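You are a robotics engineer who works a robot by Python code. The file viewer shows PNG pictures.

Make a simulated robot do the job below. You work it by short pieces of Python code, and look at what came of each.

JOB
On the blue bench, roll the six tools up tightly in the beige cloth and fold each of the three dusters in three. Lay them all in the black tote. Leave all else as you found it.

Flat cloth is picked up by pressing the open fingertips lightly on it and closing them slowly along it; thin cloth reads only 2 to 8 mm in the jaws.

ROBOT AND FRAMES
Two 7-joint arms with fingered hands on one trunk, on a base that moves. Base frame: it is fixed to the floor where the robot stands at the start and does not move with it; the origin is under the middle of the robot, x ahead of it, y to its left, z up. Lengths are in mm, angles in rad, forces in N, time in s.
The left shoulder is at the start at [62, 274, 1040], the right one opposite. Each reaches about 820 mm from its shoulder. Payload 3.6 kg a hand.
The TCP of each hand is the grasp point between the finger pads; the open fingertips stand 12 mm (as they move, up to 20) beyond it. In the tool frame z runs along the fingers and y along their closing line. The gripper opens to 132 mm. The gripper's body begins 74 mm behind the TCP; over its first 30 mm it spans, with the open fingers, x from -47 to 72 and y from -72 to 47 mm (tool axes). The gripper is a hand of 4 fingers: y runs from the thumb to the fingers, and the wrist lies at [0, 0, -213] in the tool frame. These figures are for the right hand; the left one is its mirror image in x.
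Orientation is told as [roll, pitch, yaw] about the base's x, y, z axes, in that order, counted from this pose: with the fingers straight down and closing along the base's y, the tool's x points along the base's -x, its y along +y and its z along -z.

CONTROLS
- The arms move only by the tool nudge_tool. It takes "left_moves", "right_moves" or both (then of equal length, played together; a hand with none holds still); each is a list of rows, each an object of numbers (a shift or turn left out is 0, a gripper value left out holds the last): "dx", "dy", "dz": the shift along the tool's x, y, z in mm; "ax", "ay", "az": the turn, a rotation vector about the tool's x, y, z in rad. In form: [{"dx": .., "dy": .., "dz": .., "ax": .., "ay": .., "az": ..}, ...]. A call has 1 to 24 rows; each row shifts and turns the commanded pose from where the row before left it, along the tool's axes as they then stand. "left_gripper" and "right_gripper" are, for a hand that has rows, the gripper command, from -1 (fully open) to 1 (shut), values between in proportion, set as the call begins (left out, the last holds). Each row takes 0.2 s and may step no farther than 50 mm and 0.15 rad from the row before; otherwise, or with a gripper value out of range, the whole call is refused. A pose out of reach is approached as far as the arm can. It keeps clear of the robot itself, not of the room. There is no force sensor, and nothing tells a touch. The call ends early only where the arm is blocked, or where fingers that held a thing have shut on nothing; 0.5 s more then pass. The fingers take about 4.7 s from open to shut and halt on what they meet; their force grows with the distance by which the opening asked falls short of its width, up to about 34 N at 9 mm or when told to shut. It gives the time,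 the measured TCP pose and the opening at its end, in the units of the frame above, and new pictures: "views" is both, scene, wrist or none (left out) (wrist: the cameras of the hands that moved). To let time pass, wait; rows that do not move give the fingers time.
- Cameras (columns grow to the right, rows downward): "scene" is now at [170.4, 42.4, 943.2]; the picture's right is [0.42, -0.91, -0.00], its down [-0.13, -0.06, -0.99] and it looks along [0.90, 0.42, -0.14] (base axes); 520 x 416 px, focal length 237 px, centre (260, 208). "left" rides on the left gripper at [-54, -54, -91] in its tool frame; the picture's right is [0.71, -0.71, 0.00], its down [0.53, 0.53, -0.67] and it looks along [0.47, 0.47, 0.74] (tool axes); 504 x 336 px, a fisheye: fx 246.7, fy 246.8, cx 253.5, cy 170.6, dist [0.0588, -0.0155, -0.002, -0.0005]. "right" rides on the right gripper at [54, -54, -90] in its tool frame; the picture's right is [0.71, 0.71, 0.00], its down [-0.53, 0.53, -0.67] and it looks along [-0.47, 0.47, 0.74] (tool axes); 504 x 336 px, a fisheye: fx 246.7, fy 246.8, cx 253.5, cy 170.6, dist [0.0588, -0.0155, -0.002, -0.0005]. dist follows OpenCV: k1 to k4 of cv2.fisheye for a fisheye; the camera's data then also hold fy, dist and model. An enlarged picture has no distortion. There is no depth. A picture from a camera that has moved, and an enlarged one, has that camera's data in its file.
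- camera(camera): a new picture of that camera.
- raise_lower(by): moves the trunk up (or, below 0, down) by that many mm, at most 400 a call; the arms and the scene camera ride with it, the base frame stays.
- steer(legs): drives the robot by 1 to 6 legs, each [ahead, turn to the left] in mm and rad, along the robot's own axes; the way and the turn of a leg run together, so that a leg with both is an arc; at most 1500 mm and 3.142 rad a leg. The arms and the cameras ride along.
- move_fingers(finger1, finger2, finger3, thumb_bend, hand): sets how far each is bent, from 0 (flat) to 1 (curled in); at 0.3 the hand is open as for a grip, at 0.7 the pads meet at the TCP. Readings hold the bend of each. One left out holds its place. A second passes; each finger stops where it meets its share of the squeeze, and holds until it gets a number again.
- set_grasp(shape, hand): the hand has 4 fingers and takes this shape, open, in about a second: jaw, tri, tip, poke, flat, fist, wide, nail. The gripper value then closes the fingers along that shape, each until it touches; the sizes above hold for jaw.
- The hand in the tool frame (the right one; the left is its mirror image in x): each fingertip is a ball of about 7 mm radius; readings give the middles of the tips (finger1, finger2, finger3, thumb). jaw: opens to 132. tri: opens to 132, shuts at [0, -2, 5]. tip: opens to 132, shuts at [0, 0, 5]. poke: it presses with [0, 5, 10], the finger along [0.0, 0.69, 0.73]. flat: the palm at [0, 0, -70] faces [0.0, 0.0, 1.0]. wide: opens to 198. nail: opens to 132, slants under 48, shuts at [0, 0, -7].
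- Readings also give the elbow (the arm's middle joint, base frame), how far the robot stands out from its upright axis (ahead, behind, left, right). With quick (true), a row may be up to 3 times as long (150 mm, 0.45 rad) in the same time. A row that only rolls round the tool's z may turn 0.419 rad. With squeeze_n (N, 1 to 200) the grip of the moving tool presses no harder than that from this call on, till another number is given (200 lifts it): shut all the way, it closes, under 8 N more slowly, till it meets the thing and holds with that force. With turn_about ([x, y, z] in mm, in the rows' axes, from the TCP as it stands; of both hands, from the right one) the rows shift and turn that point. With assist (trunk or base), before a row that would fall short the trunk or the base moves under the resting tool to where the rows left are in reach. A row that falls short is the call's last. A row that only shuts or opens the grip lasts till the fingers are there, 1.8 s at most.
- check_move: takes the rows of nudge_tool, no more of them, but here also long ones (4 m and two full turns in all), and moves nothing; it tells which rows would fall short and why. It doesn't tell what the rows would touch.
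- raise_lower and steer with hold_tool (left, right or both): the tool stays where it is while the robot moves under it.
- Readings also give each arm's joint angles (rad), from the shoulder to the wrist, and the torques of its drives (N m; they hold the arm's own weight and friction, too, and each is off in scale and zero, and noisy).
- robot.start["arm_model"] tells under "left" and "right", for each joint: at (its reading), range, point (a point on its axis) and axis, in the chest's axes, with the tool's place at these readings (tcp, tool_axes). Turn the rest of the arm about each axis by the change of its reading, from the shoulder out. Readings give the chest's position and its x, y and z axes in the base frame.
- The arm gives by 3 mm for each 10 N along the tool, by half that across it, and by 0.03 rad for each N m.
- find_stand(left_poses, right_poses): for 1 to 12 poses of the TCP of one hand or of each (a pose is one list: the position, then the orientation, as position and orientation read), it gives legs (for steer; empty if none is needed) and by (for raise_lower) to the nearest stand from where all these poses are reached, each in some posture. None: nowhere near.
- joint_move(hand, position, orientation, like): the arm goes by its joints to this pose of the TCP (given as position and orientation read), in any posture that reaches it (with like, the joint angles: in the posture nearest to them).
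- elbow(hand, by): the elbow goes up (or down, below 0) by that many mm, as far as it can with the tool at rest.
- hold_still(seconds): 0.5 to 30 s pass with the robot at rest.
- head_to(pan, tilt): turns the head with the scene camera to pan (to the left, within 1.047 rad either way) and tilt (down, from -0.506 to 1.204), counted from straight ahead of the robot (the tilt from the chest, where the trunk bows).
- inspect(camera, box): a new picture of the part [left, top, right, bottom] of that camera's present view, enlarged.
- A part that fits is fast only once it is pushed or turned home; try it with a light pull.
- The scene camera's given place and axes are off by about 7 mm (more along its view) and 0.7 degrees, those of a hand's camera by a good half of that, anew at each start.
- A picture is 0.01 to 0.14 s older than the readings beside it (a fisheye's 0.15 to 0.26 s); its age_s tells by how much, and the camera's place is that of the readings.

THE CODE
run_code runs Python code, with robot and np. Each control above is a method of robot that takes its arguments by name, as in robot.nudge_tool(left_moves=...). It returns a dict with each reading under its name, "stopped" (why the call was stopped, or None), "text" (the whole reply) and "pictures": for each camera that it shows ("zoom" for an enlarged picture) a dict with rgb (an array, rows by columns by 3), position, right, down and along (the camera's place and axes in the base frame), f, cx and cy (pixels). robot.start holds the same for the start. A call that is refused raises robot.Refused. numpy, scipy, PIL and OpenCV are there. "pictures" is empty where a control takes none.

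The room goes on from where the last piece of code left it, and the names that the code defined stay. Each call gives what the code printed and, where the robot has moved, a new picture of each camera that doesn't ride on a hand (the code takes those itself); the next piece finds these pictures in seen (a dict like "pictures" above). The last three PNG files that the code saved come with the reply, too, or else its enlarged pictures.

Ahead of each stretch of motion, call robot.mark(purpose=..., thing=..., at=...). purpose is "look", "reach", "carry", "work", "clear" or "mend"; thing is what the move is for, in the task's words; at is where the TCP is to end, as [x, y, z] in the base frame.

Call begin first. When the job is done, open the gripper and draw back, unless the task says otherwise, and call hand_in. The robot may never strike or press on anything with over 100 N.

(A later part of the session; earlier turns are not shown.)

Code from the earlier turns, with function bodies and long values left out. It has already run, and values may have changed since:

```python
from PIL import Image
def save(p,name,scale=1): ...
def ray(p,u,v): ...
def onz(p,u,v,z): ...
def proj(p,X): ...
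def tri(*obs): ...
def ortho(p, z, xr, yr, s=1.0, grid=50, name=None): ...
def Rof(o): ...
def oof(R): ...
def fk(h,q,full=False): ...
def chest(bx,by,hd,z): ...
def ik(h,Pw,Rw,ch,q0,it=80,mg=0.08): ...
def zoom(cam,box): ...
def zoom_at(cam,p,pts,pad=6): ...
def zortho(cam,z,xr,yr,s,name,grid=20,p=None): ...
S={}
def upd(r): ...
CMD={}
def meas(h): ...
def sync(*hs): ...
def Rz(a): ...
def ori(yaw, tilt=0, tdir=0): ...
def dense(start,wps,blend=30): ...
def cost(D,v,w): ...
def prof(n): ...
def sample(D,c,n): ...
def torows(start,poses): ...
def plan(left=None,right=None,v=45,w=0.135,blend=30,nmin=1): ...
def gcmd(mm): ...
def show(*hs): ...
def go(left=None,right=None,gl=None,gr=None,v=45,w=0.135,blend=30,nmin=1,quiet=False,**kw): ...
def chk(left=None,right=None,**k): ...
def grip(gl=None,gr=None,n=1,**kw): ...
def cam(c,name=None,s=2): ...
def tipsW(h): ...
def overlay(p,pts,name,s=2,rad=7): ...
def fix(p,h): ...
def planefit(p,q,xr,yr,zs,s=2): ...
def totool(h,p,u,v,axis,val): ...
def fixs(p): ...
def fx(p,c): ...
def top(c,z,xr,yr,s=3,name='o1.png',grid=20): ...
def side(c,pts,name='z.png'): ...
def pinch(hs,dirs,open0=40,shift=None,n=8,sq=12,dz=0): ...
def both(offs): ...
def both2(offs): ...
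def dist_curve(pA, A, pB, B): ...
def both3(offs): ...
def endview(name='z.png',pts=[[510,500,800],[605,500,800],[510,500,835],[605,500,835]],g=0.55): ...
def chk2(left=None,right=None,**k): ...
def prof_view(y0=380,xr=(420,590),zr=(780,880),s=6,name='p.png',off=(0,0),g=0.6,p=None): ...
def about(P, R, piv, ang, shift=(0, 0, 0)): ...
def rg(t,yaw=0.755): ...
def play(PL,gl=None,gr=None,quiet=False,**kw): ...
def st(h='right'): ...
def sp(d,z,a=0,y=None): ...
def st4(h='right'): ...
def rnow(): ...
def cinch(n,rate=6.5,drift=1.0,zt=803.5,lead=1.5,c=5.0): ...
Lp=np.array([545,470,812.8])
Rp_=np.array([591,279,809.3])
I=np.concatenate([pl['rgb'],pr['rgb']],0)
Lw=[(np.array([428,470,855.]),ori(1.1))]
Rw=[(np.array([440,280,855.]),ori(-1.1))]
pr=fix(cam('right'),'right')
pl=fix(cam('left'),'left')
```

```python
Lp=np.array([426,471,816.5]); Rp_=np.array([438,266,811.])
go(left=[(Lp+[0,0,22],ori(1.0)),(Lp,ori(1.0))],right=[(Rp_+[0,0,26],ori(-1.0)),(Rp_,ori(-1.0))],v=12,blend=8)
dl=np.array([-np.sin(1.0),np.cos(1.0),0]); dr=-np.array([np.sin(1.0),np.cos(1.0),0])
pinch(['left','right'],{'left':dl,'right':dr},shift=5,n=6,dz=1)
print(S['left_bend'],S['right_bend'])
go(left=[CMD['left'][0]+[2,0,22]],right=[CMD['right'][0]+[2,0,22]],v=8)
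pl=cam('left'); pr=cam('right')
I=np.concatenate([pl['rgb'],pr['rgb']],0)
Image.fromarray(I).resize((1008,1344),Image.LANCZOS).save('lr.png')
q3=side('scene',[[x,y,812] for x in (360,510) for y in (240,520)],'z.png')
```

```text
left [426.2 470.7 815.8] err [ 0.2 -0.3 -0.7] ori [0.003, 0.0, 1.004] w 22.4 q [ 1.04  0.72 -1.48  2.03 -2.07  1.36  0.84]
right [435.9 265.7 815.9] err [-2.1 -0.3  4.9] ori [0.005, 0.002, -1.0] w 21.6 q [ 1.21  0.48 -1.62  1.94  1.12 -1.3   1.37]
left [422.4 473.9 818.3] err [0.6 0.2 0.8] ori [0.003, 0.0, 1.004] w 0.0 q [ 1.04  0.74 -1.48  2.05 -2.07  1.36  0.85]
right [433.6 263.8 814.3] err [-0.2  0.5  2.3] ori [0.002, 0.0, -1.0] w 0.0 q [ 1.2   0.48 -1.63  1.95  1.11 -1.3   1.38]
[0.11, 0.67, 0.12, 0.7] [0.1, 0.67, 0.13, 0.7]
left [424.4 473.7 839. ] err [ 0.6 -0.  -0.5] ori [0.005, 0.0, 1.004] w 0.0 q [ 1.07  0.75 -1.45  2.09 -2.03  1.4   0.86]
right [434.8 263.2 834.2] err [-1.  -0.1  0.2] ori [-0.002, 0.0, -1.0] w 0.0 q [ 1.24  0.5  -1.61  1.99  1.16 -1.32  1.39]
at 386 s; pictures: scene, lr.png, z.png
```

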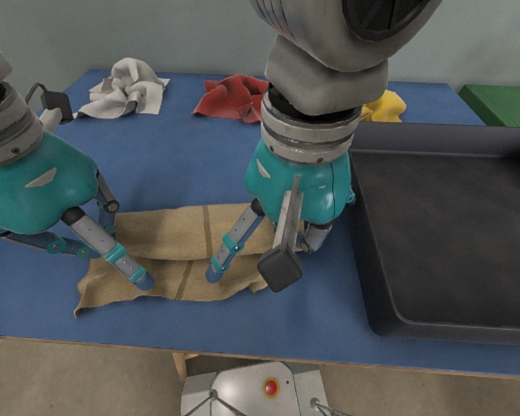

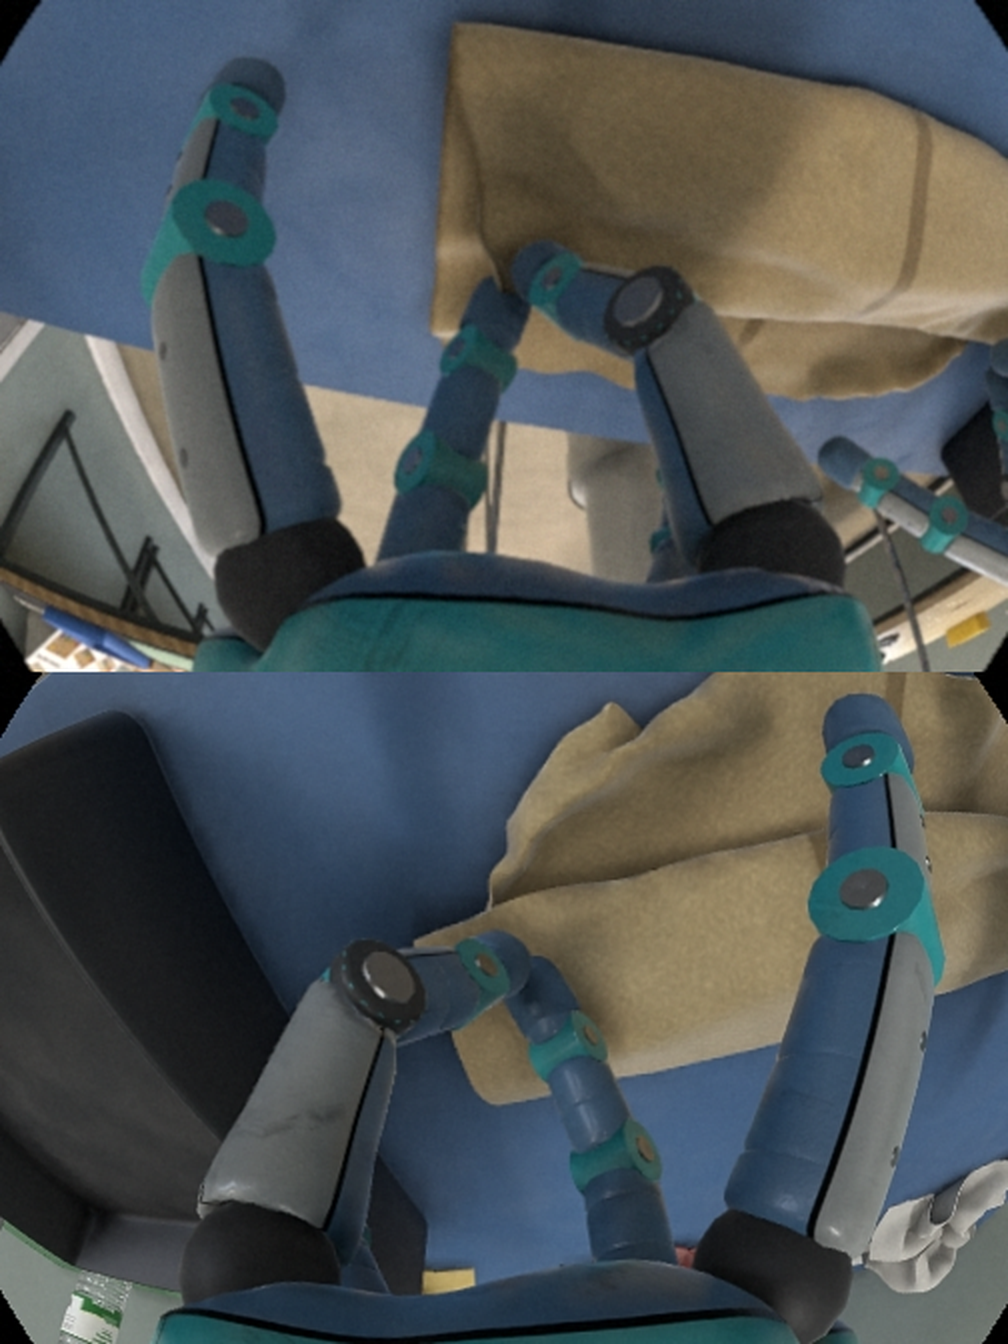

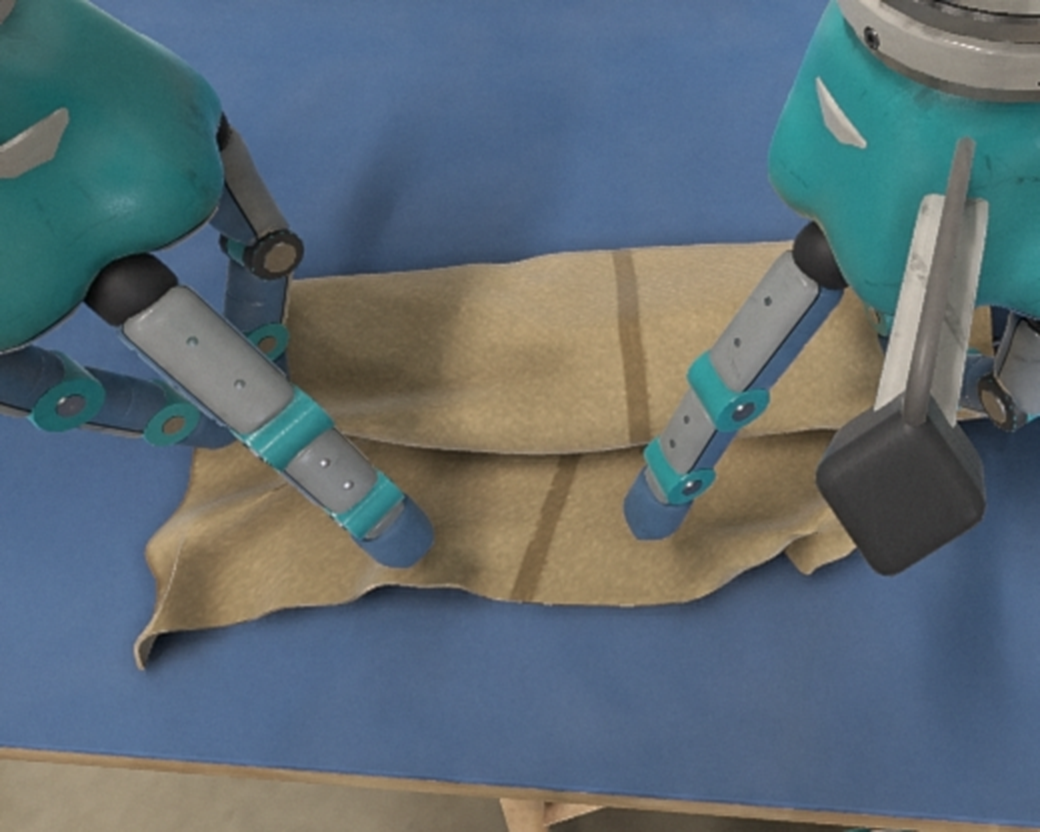

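```python
print(S['left_bend'],S['right_bend'])
robot.mark(purpose='mend',thing='beige cloth',at=[440,255,840])
go(right=[(np.array([438,258,842.]),ori(-0.3))],gr=24,nmin=5)
pr=fix(cam('right'),'right'); q=fix(zoom_at('right',pr,[[x,y,800] for x in (405,510) for y in (215,320)]),'right')
a=ortho(q,805,(400,520),(205,325),7,grid=10,name='o2.png')
ql=side('left',[[x,y,825] for x in (400,470) for y in (430,510)],'z2.png')
```

```text
[0.28, 0.67, 0.28, 0.7] [0.15, 0.7, 0.13, 0.7]
right [437.3 257.7 842.7] err [-0.7 -0.3  0.7] ori [-0.004, 0.002, -0.304] w 23.6 q [ 1.35  0.51 -1.69  2.01  1.22 -1.23  0.72]
at 387 s; pictures: scene, o2.png, z2.png
```

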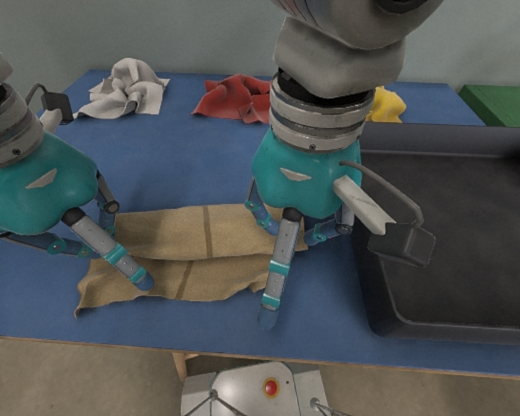

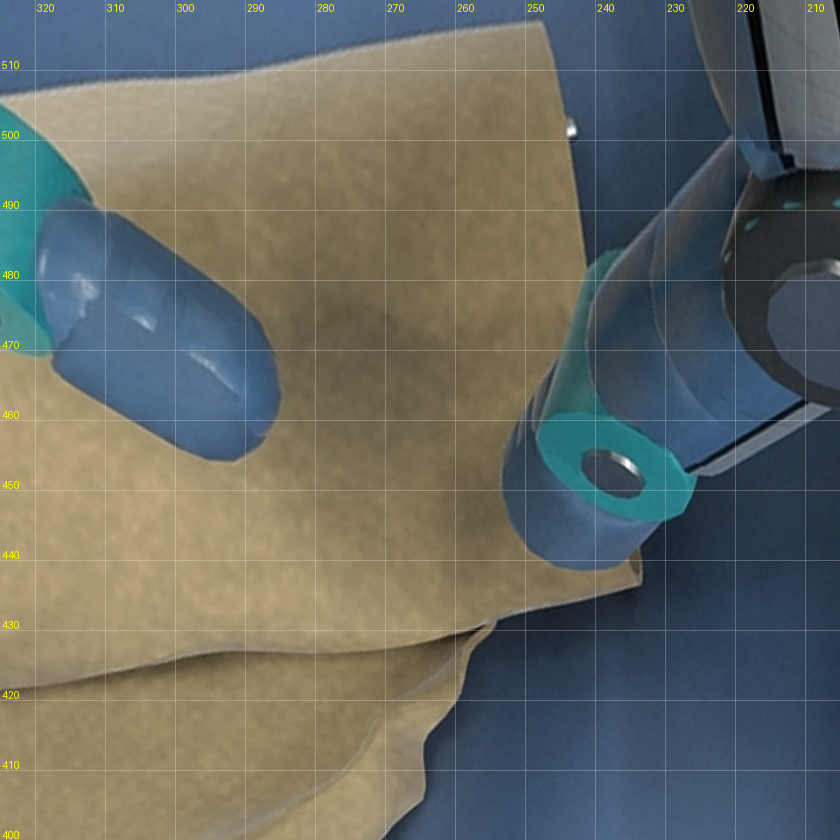

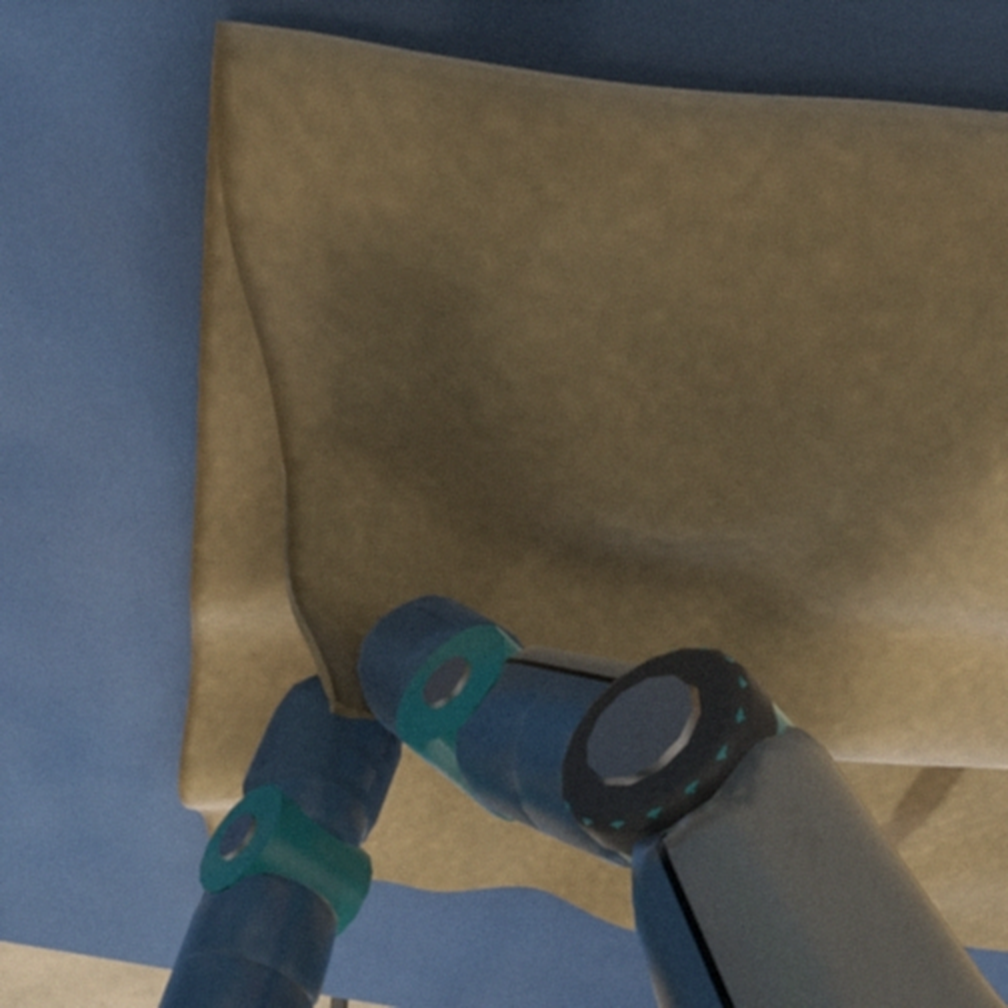

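```python
Rp_=np.array([429,294,812.3]); Ry=ori(-1.2)
go(right=[(np.array([430,285,845.]),ori(-0.9)),(Rp_+[0,0,20],Ry),(Rp_,Ry)],gr=18,v=14,blend=8)
pinch(['right'],{'right':-np.array([np.sin(1.2),np.cos(1.2),0])},shift=3,n=6,dz=1)
go(right=[CMD['right'][0]+[2,0,20]],v=7)
print(S['left_bend'],S['right_bend'])
qr=side('right',[[x,y,820] for x in (395,470) for y in (240,330)],'z3.png')
q3=side('scene',[[x,y,812] for x in (360,510) for y in (240,520)],'z.png')
```

```text
right [427.6 294.8 815.3] err [-1.4  0.8  3. ] ori [0.002, 0.006, -1.201] w 18.2 q [ 1.21  0.38 -1.6   1.88  1.13 -1.32  1.59]
right [425.9 293.1 814. ] err [-0.3  0.2  0.7] ori [-0.003, -0.002, -1.201] w 0.0 q [ 1.21  0.38 -1.61  1.88  1.13 -1.33  1.59]
right [427.5 293.3 833.8] err [-0.7  0.4  0.5] ori [-0.003, -0.002, -1.201] w 0.0 q [ 1.24  0.4  -1.58  1.92  1.16 -1.36  1.6 ]
[0.28, 0.67, 0.28, 0.7] [0.1, 0.7, 0.1, 0.7]
at 394 s; pictures: scene, z3.png, z.png
```

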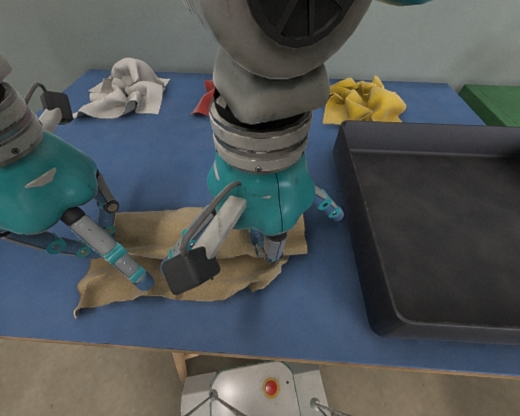

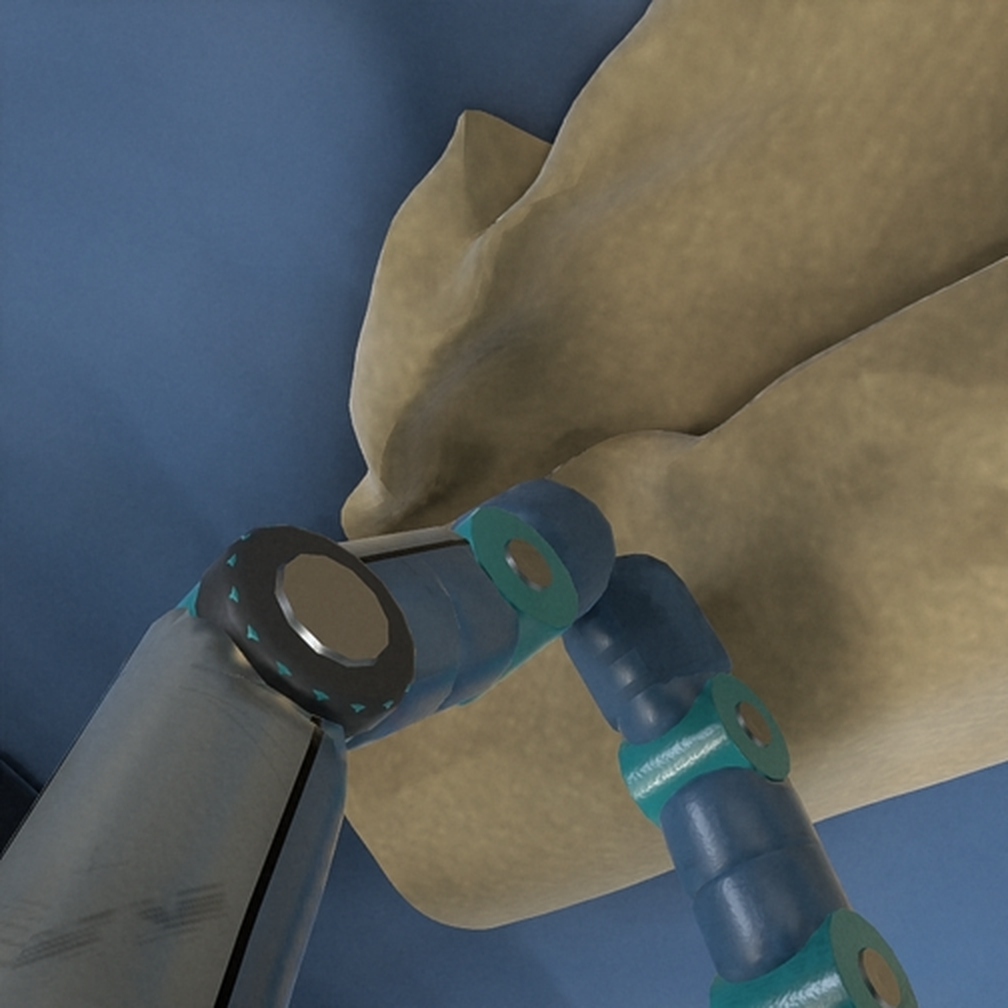

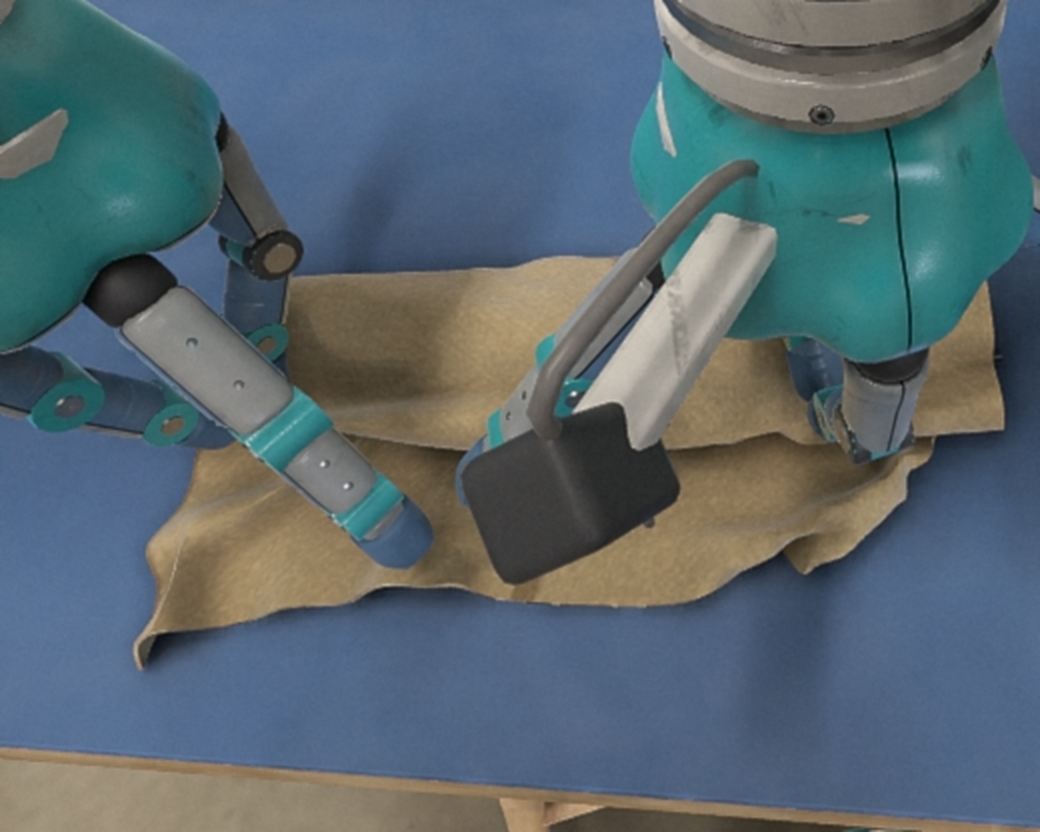

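```python
robot.mark(purpose='work',thing='beige cloth',at=[470,474,880])
go(left=[(np.array([436,474,862.]),ori(1.0)),(np.array([470,472,882.]),ori(0.9))],right=[(np.array([432,280,870.]),ori(-0.8)),(np.array([470,262,885.]),ori(-0.4))],gr=36,v=12,blend=15)
pl=cam('left'); pr=cam('right')
I=np.concatenate([pl['rgb'],pr['rgb']],0)
Image.fromarray(I).resize((1008,1344),Image.LANCZOS).save('lr.png')
q3=side('scene',[[x,y,822] for x in (380,520) for y in (230,520)],'z.png')
```

```text
left [470.5 471.8 881.2] err [ 0.5 -0.2 -0.8] ori [-0.002, 0.002, 0.897] w 0.0 q [ 1.18  0.75 -1.38  1.99 -1.88  1.42  0.65]
right [469.6 262.1 886.1] err [-0.4  0.1  1.1] ori [-0.003, 0.002, -0.398] w 36.8 q [ 1.39  0.57 -1.58  1.99  1.34 -1.3   0.7 ]
at 397 s; pictures: scene, lr.png, z.png
```

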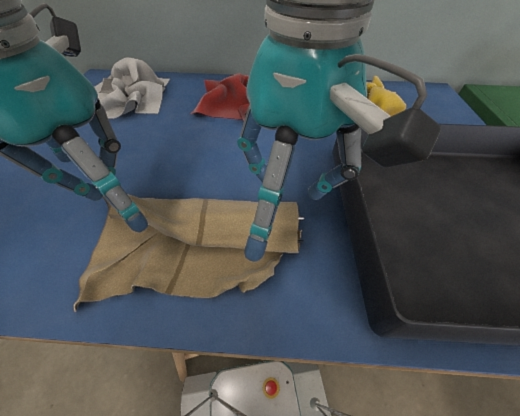

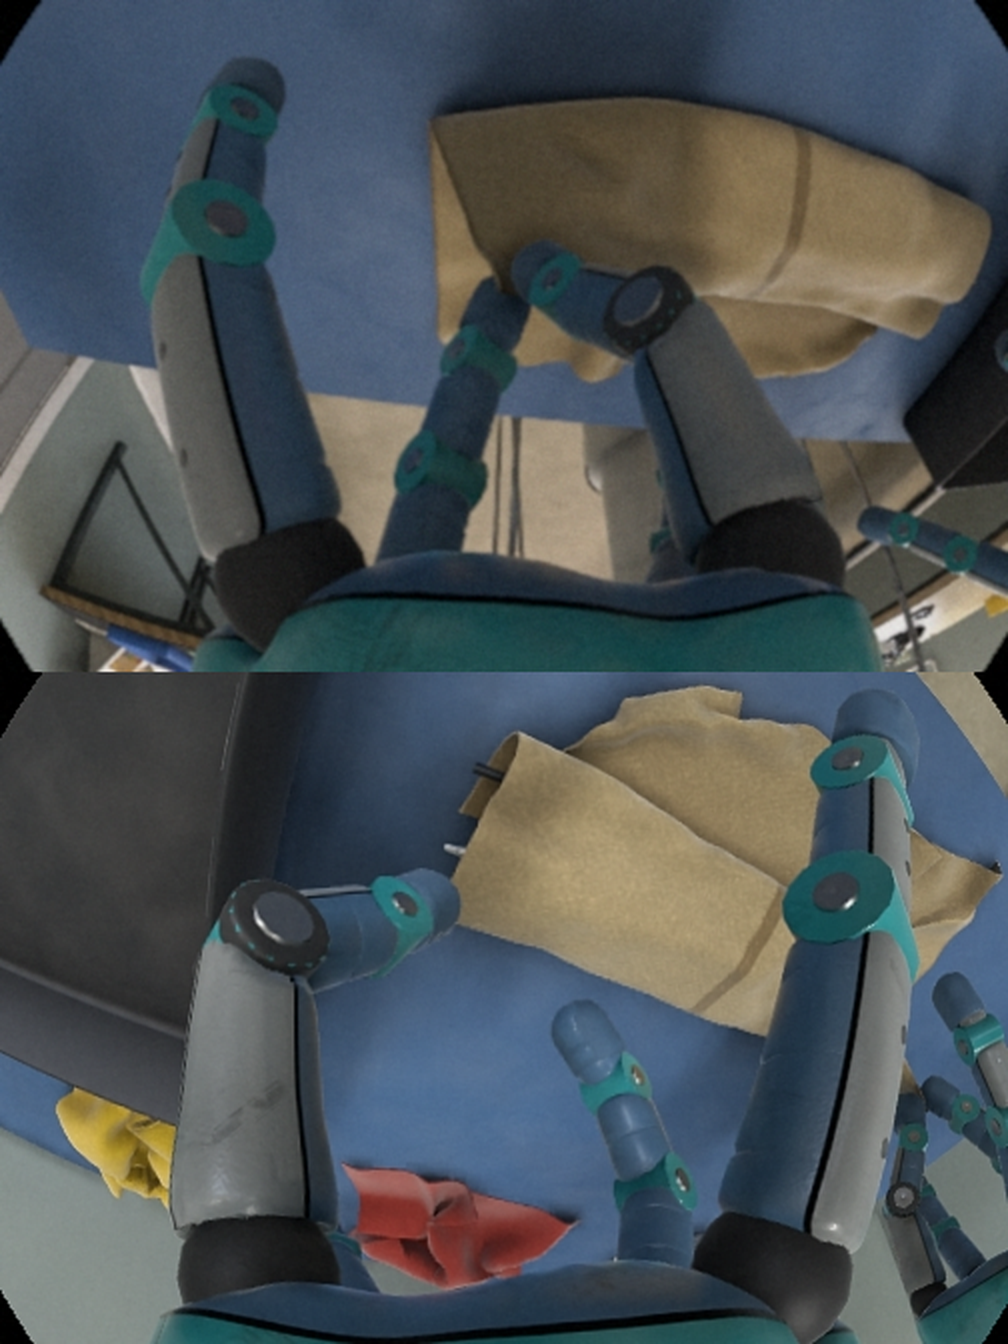

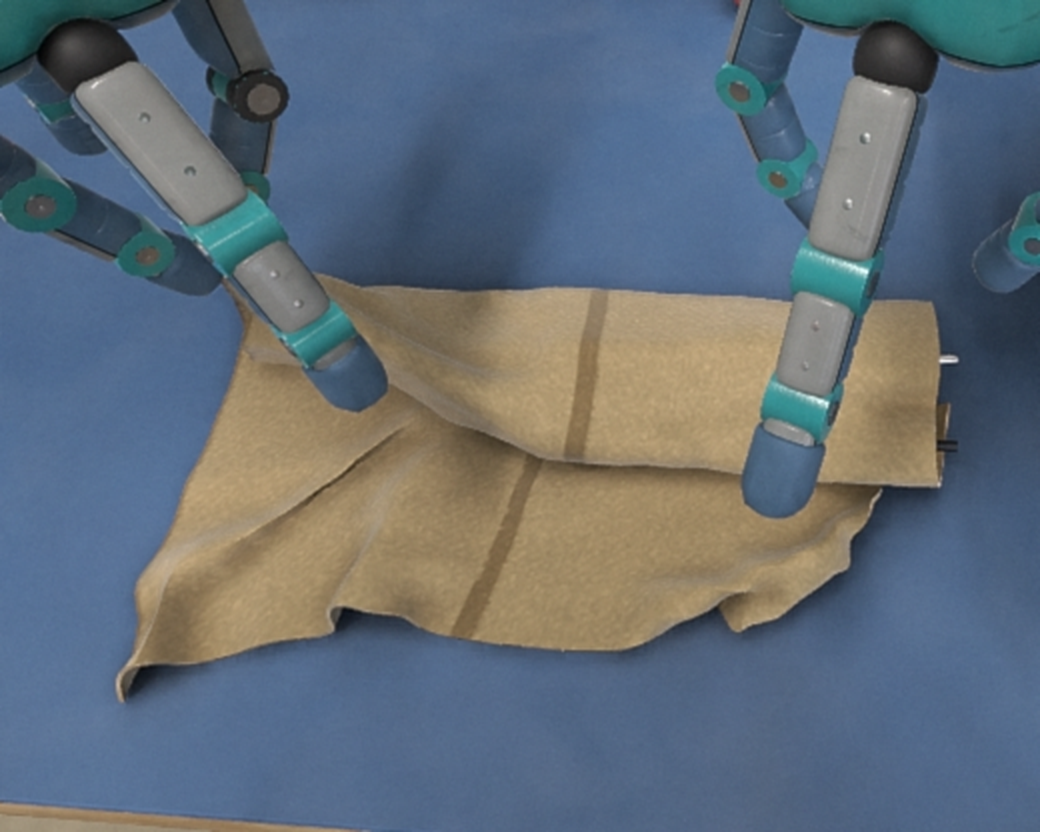

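```python
pr=fix(cam('right'),'right'); q=fix(zoom_at('right',pr,[[x,y,800] for x in (405,510) for y in (215,320)]),'right')
save(q,'z3.png',2)
a=ortho(q,806,(400,520),(205,325),7,grid=10,name='o2.png')
q3=side('scene',[[x,y,808] for x in (410,510) for y in (225,290)],'z.png')
```

```text
at 397 s; pictures: z3.png, o2.png, z.png
```

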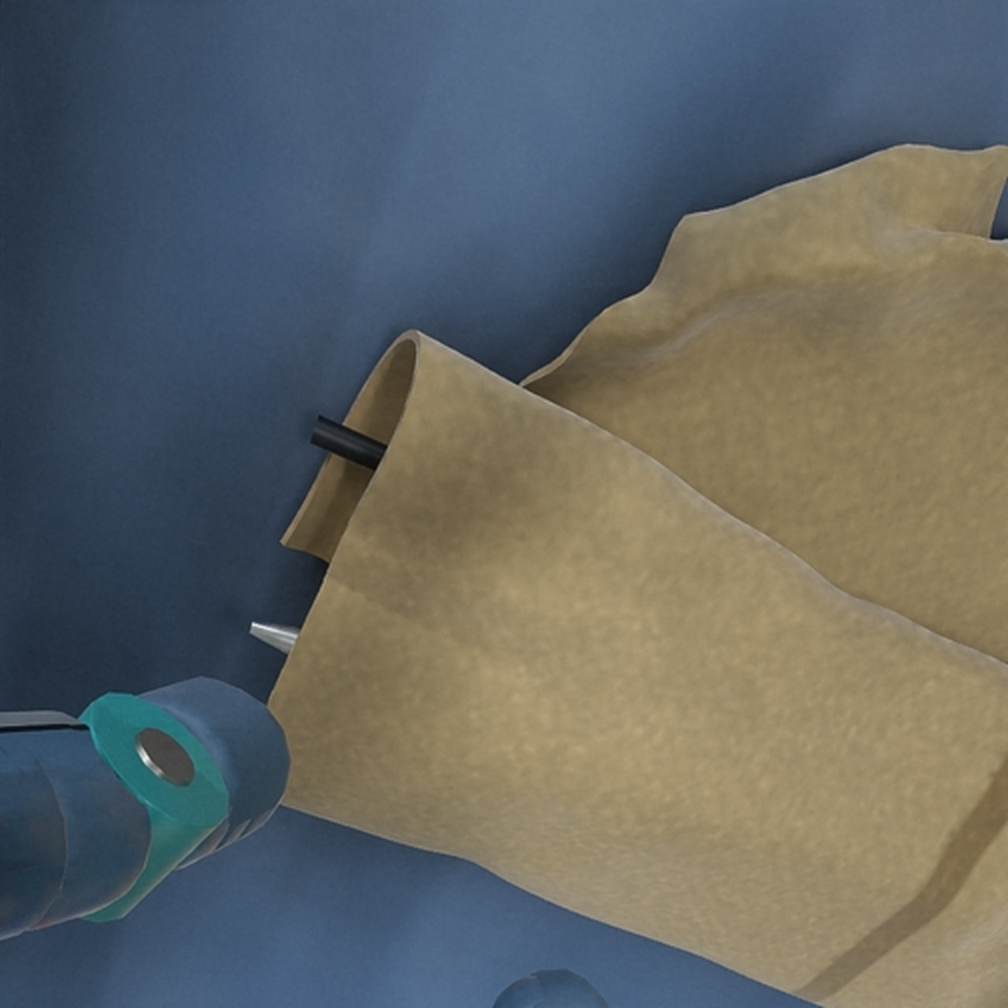

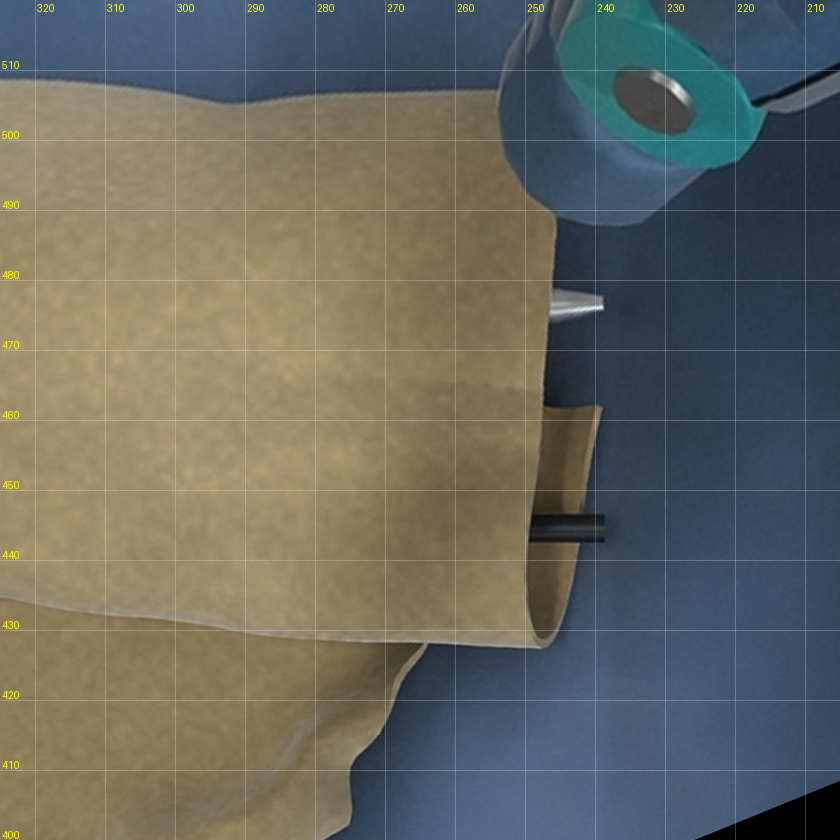

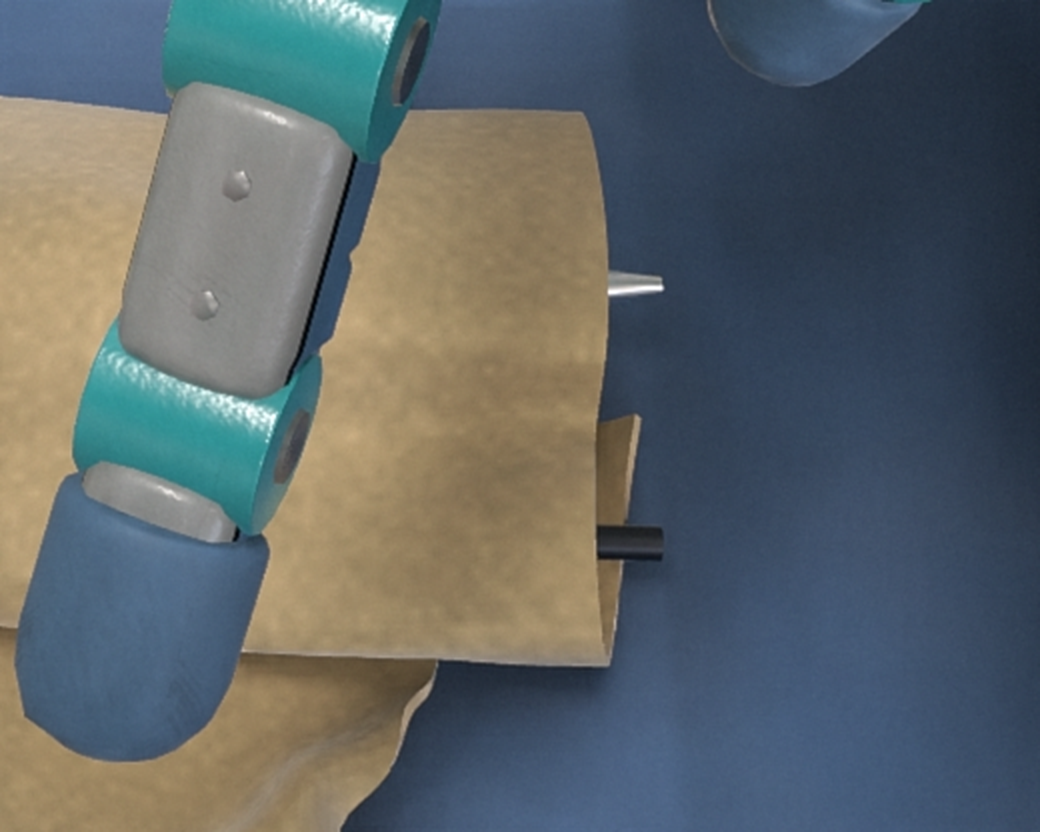

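```python
Rp_=np.array([461,252,810.]); Ry=ori(-0.12)
robot.mark(purpose='reach',thing='beige cloth',at=Rp_.tolist())
go(right=[(Rp_+[0,0,35],Ry),(Rp_+[0,0,8],Ry)],gr=22,v=14,blend=8)
go(right=[(Rp_,Ry)],v=4)
pinch(['right'],{'right':np.array([-0.1,-1.,0])},shift=2,n=6,dz=0)
go(right=[CMD['right'][0]+[1,0,22]],v=7)
print(S['left_bend'],S['right_bend'])
qr=side('right',[[x,y,820] for x in (415,500) for y in (220,300)],'z3.png')
q3=side('scene',[[x,y,812] for x in (380,520) for y in (220,520)],'z.png')
```

```text
right [460.6 252.5 820.9] err [-0.4  0.5  2.9] ori [0.005, -0.002, -0.117] w 22.8 q [ 1.3   0.53 -1.69  1.93  1.19 -1.2   0.44]
right [460.9 252.3 813. ] err [-0.1  0.3  3. ] ori [0.005, -0.002, -0.119] w 21.4 q [ 1.3   0.52 -1.72  1.91  1.18 -1.17  0.45]
right [460.3 250.7 811.6] err [-0.5  0.7  1.6] ori [0.002, 0.0, -0.12] w 2.2 q [ 1.3   0.52 -1.72  1.91  1.18 -1.17  0.45]
right [461.5 249.7 832.5] err [-0.3 -0.3  0.5] ori [0.002, 0.0, -0.12] w 2.2 q [ 1.33  0.55 -1.7   1.96  1.22 -1.2   0.46]
[0.28, 0.67, 0.28, 0.7] [0.28, 0.68, 0.27, 0.7]
at 404 s; pictures: scene, z3.png, z.png
```

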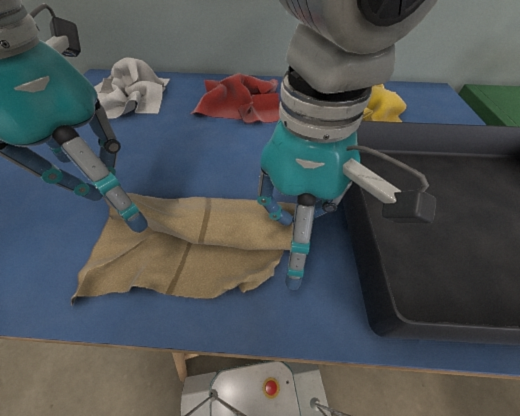

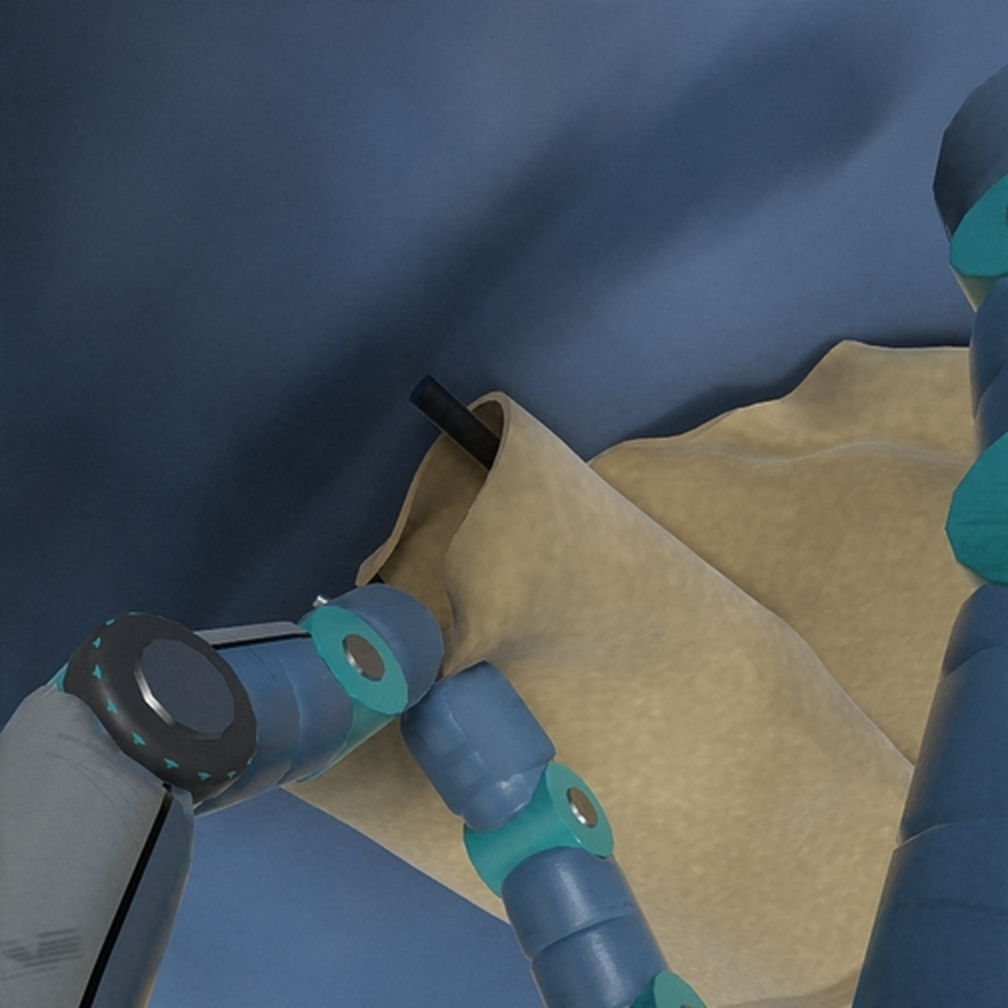

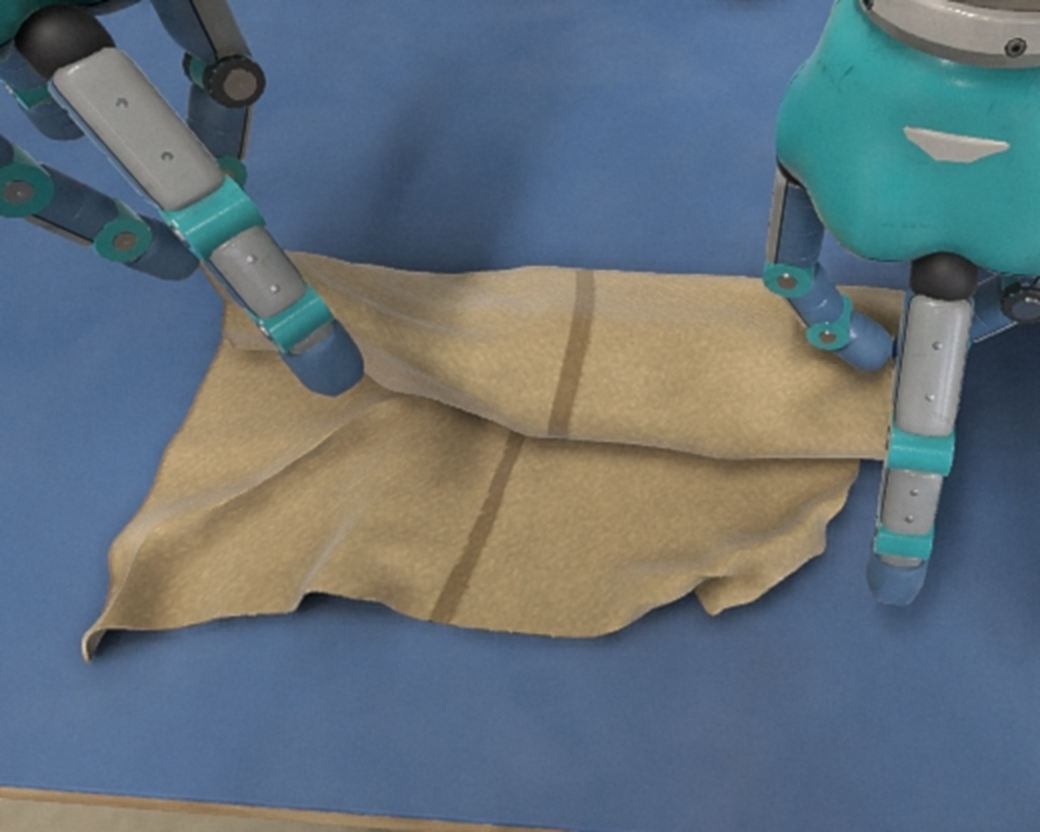

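```python
robot.mark(purpose='work',thing='beige cloth',at=[560,476,826])
Lw=[(np.array([490,473,884.]),ori(0.8)),(np.array([525,475,874.]),ori(0.7))]
Rw=[(np.array([478,252,858.]),ori(-0.12)),(np.array([518,253,868.]),ori(-0.12))]
go(left=Lw,right=Rw,v=9,blend=15)
pl=cam('left'); pr=cam('right')
I=np.concatenate([pl['rgb'],pr['rgb']],0)
Image.fromarray(I).resize((1008,1344),Image.LANCZOS).save('lr.png')
q3=side('scene',[[x,y,822] for x in (380,540) for y in (230,520)],'z.png')
```

```text
left [524.7 475.2 873.3] err [-0.3  0.2 -0.7] ori [-0.003, 0.002, 0.702] w 0.0 q [ 1.21  0.69 -1.39  1.76 -1.83  1.38  0.3 ]
right [517.8 252.8 868.9] err [-0.2 -0.2  0.9] ori [0.002, -0.003, -0.122] w 2.2 q [ 1.39  0.6  -1.62  1.84  1.37 -1.22  0.26]
at 407 s; pictures: scene, lr.png, z.png
```

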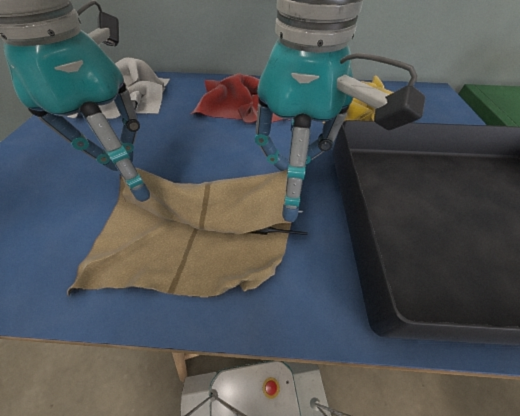

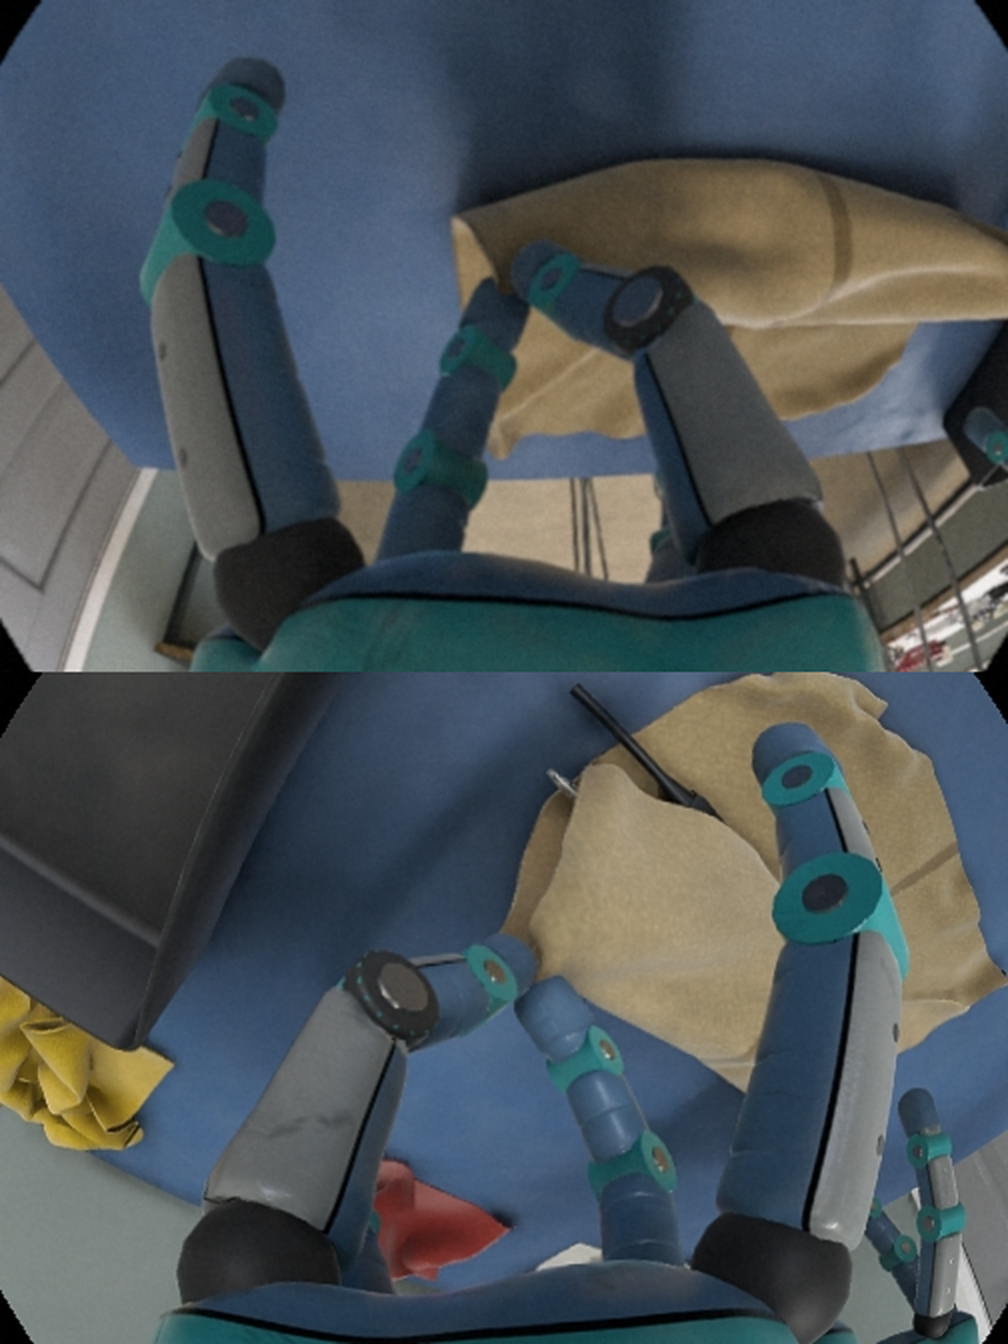

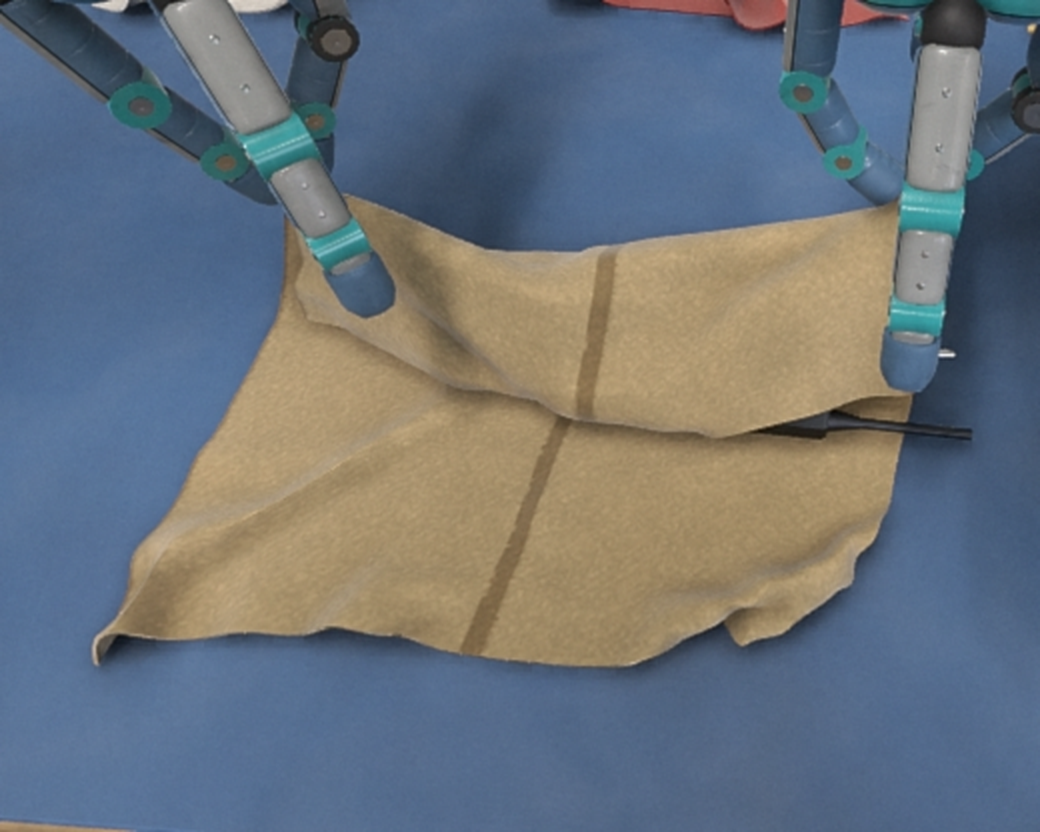

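```python
import inspect as _i
show()
print(CMD)
p=cam('scene','s.png')
pl=cam('left','l.png')
pr=cam('right','r.png')
```

```text
left [524.7 475.2 873.3] err [-0.3  0.2 -0.7] ori [-0.003, 0.002, 0.702] w 0.0 q [ 1.21  0.69 -1.39  1.76 -1.83  1.38  0.3 ]
right [517.8 252.8 868.9] err [-0.2 -0.2  0.9] ori [0.002, -0.003, -0.122] w 2.2 q [ 1.39  0.6  -1.62  1.84  1.37 -1.22  0.26]
{'left': (array([525., 475., 874.]), array([[-0.765, -0.644,  0.   ],
       [-0.644,  0.765,  0.   ],
       [-0.   ,  0.   , -1.   ]])), 'right': (array([518., 253., 868.]), array([[-0.993,  0.12 ,  0.   ],
       [ 0.12 ,  0.993,  0.   ],
       [ 0.   ,  0.   , -1.   ]]))}
at 407 s; pictures: s.png, l.png, r.png
```

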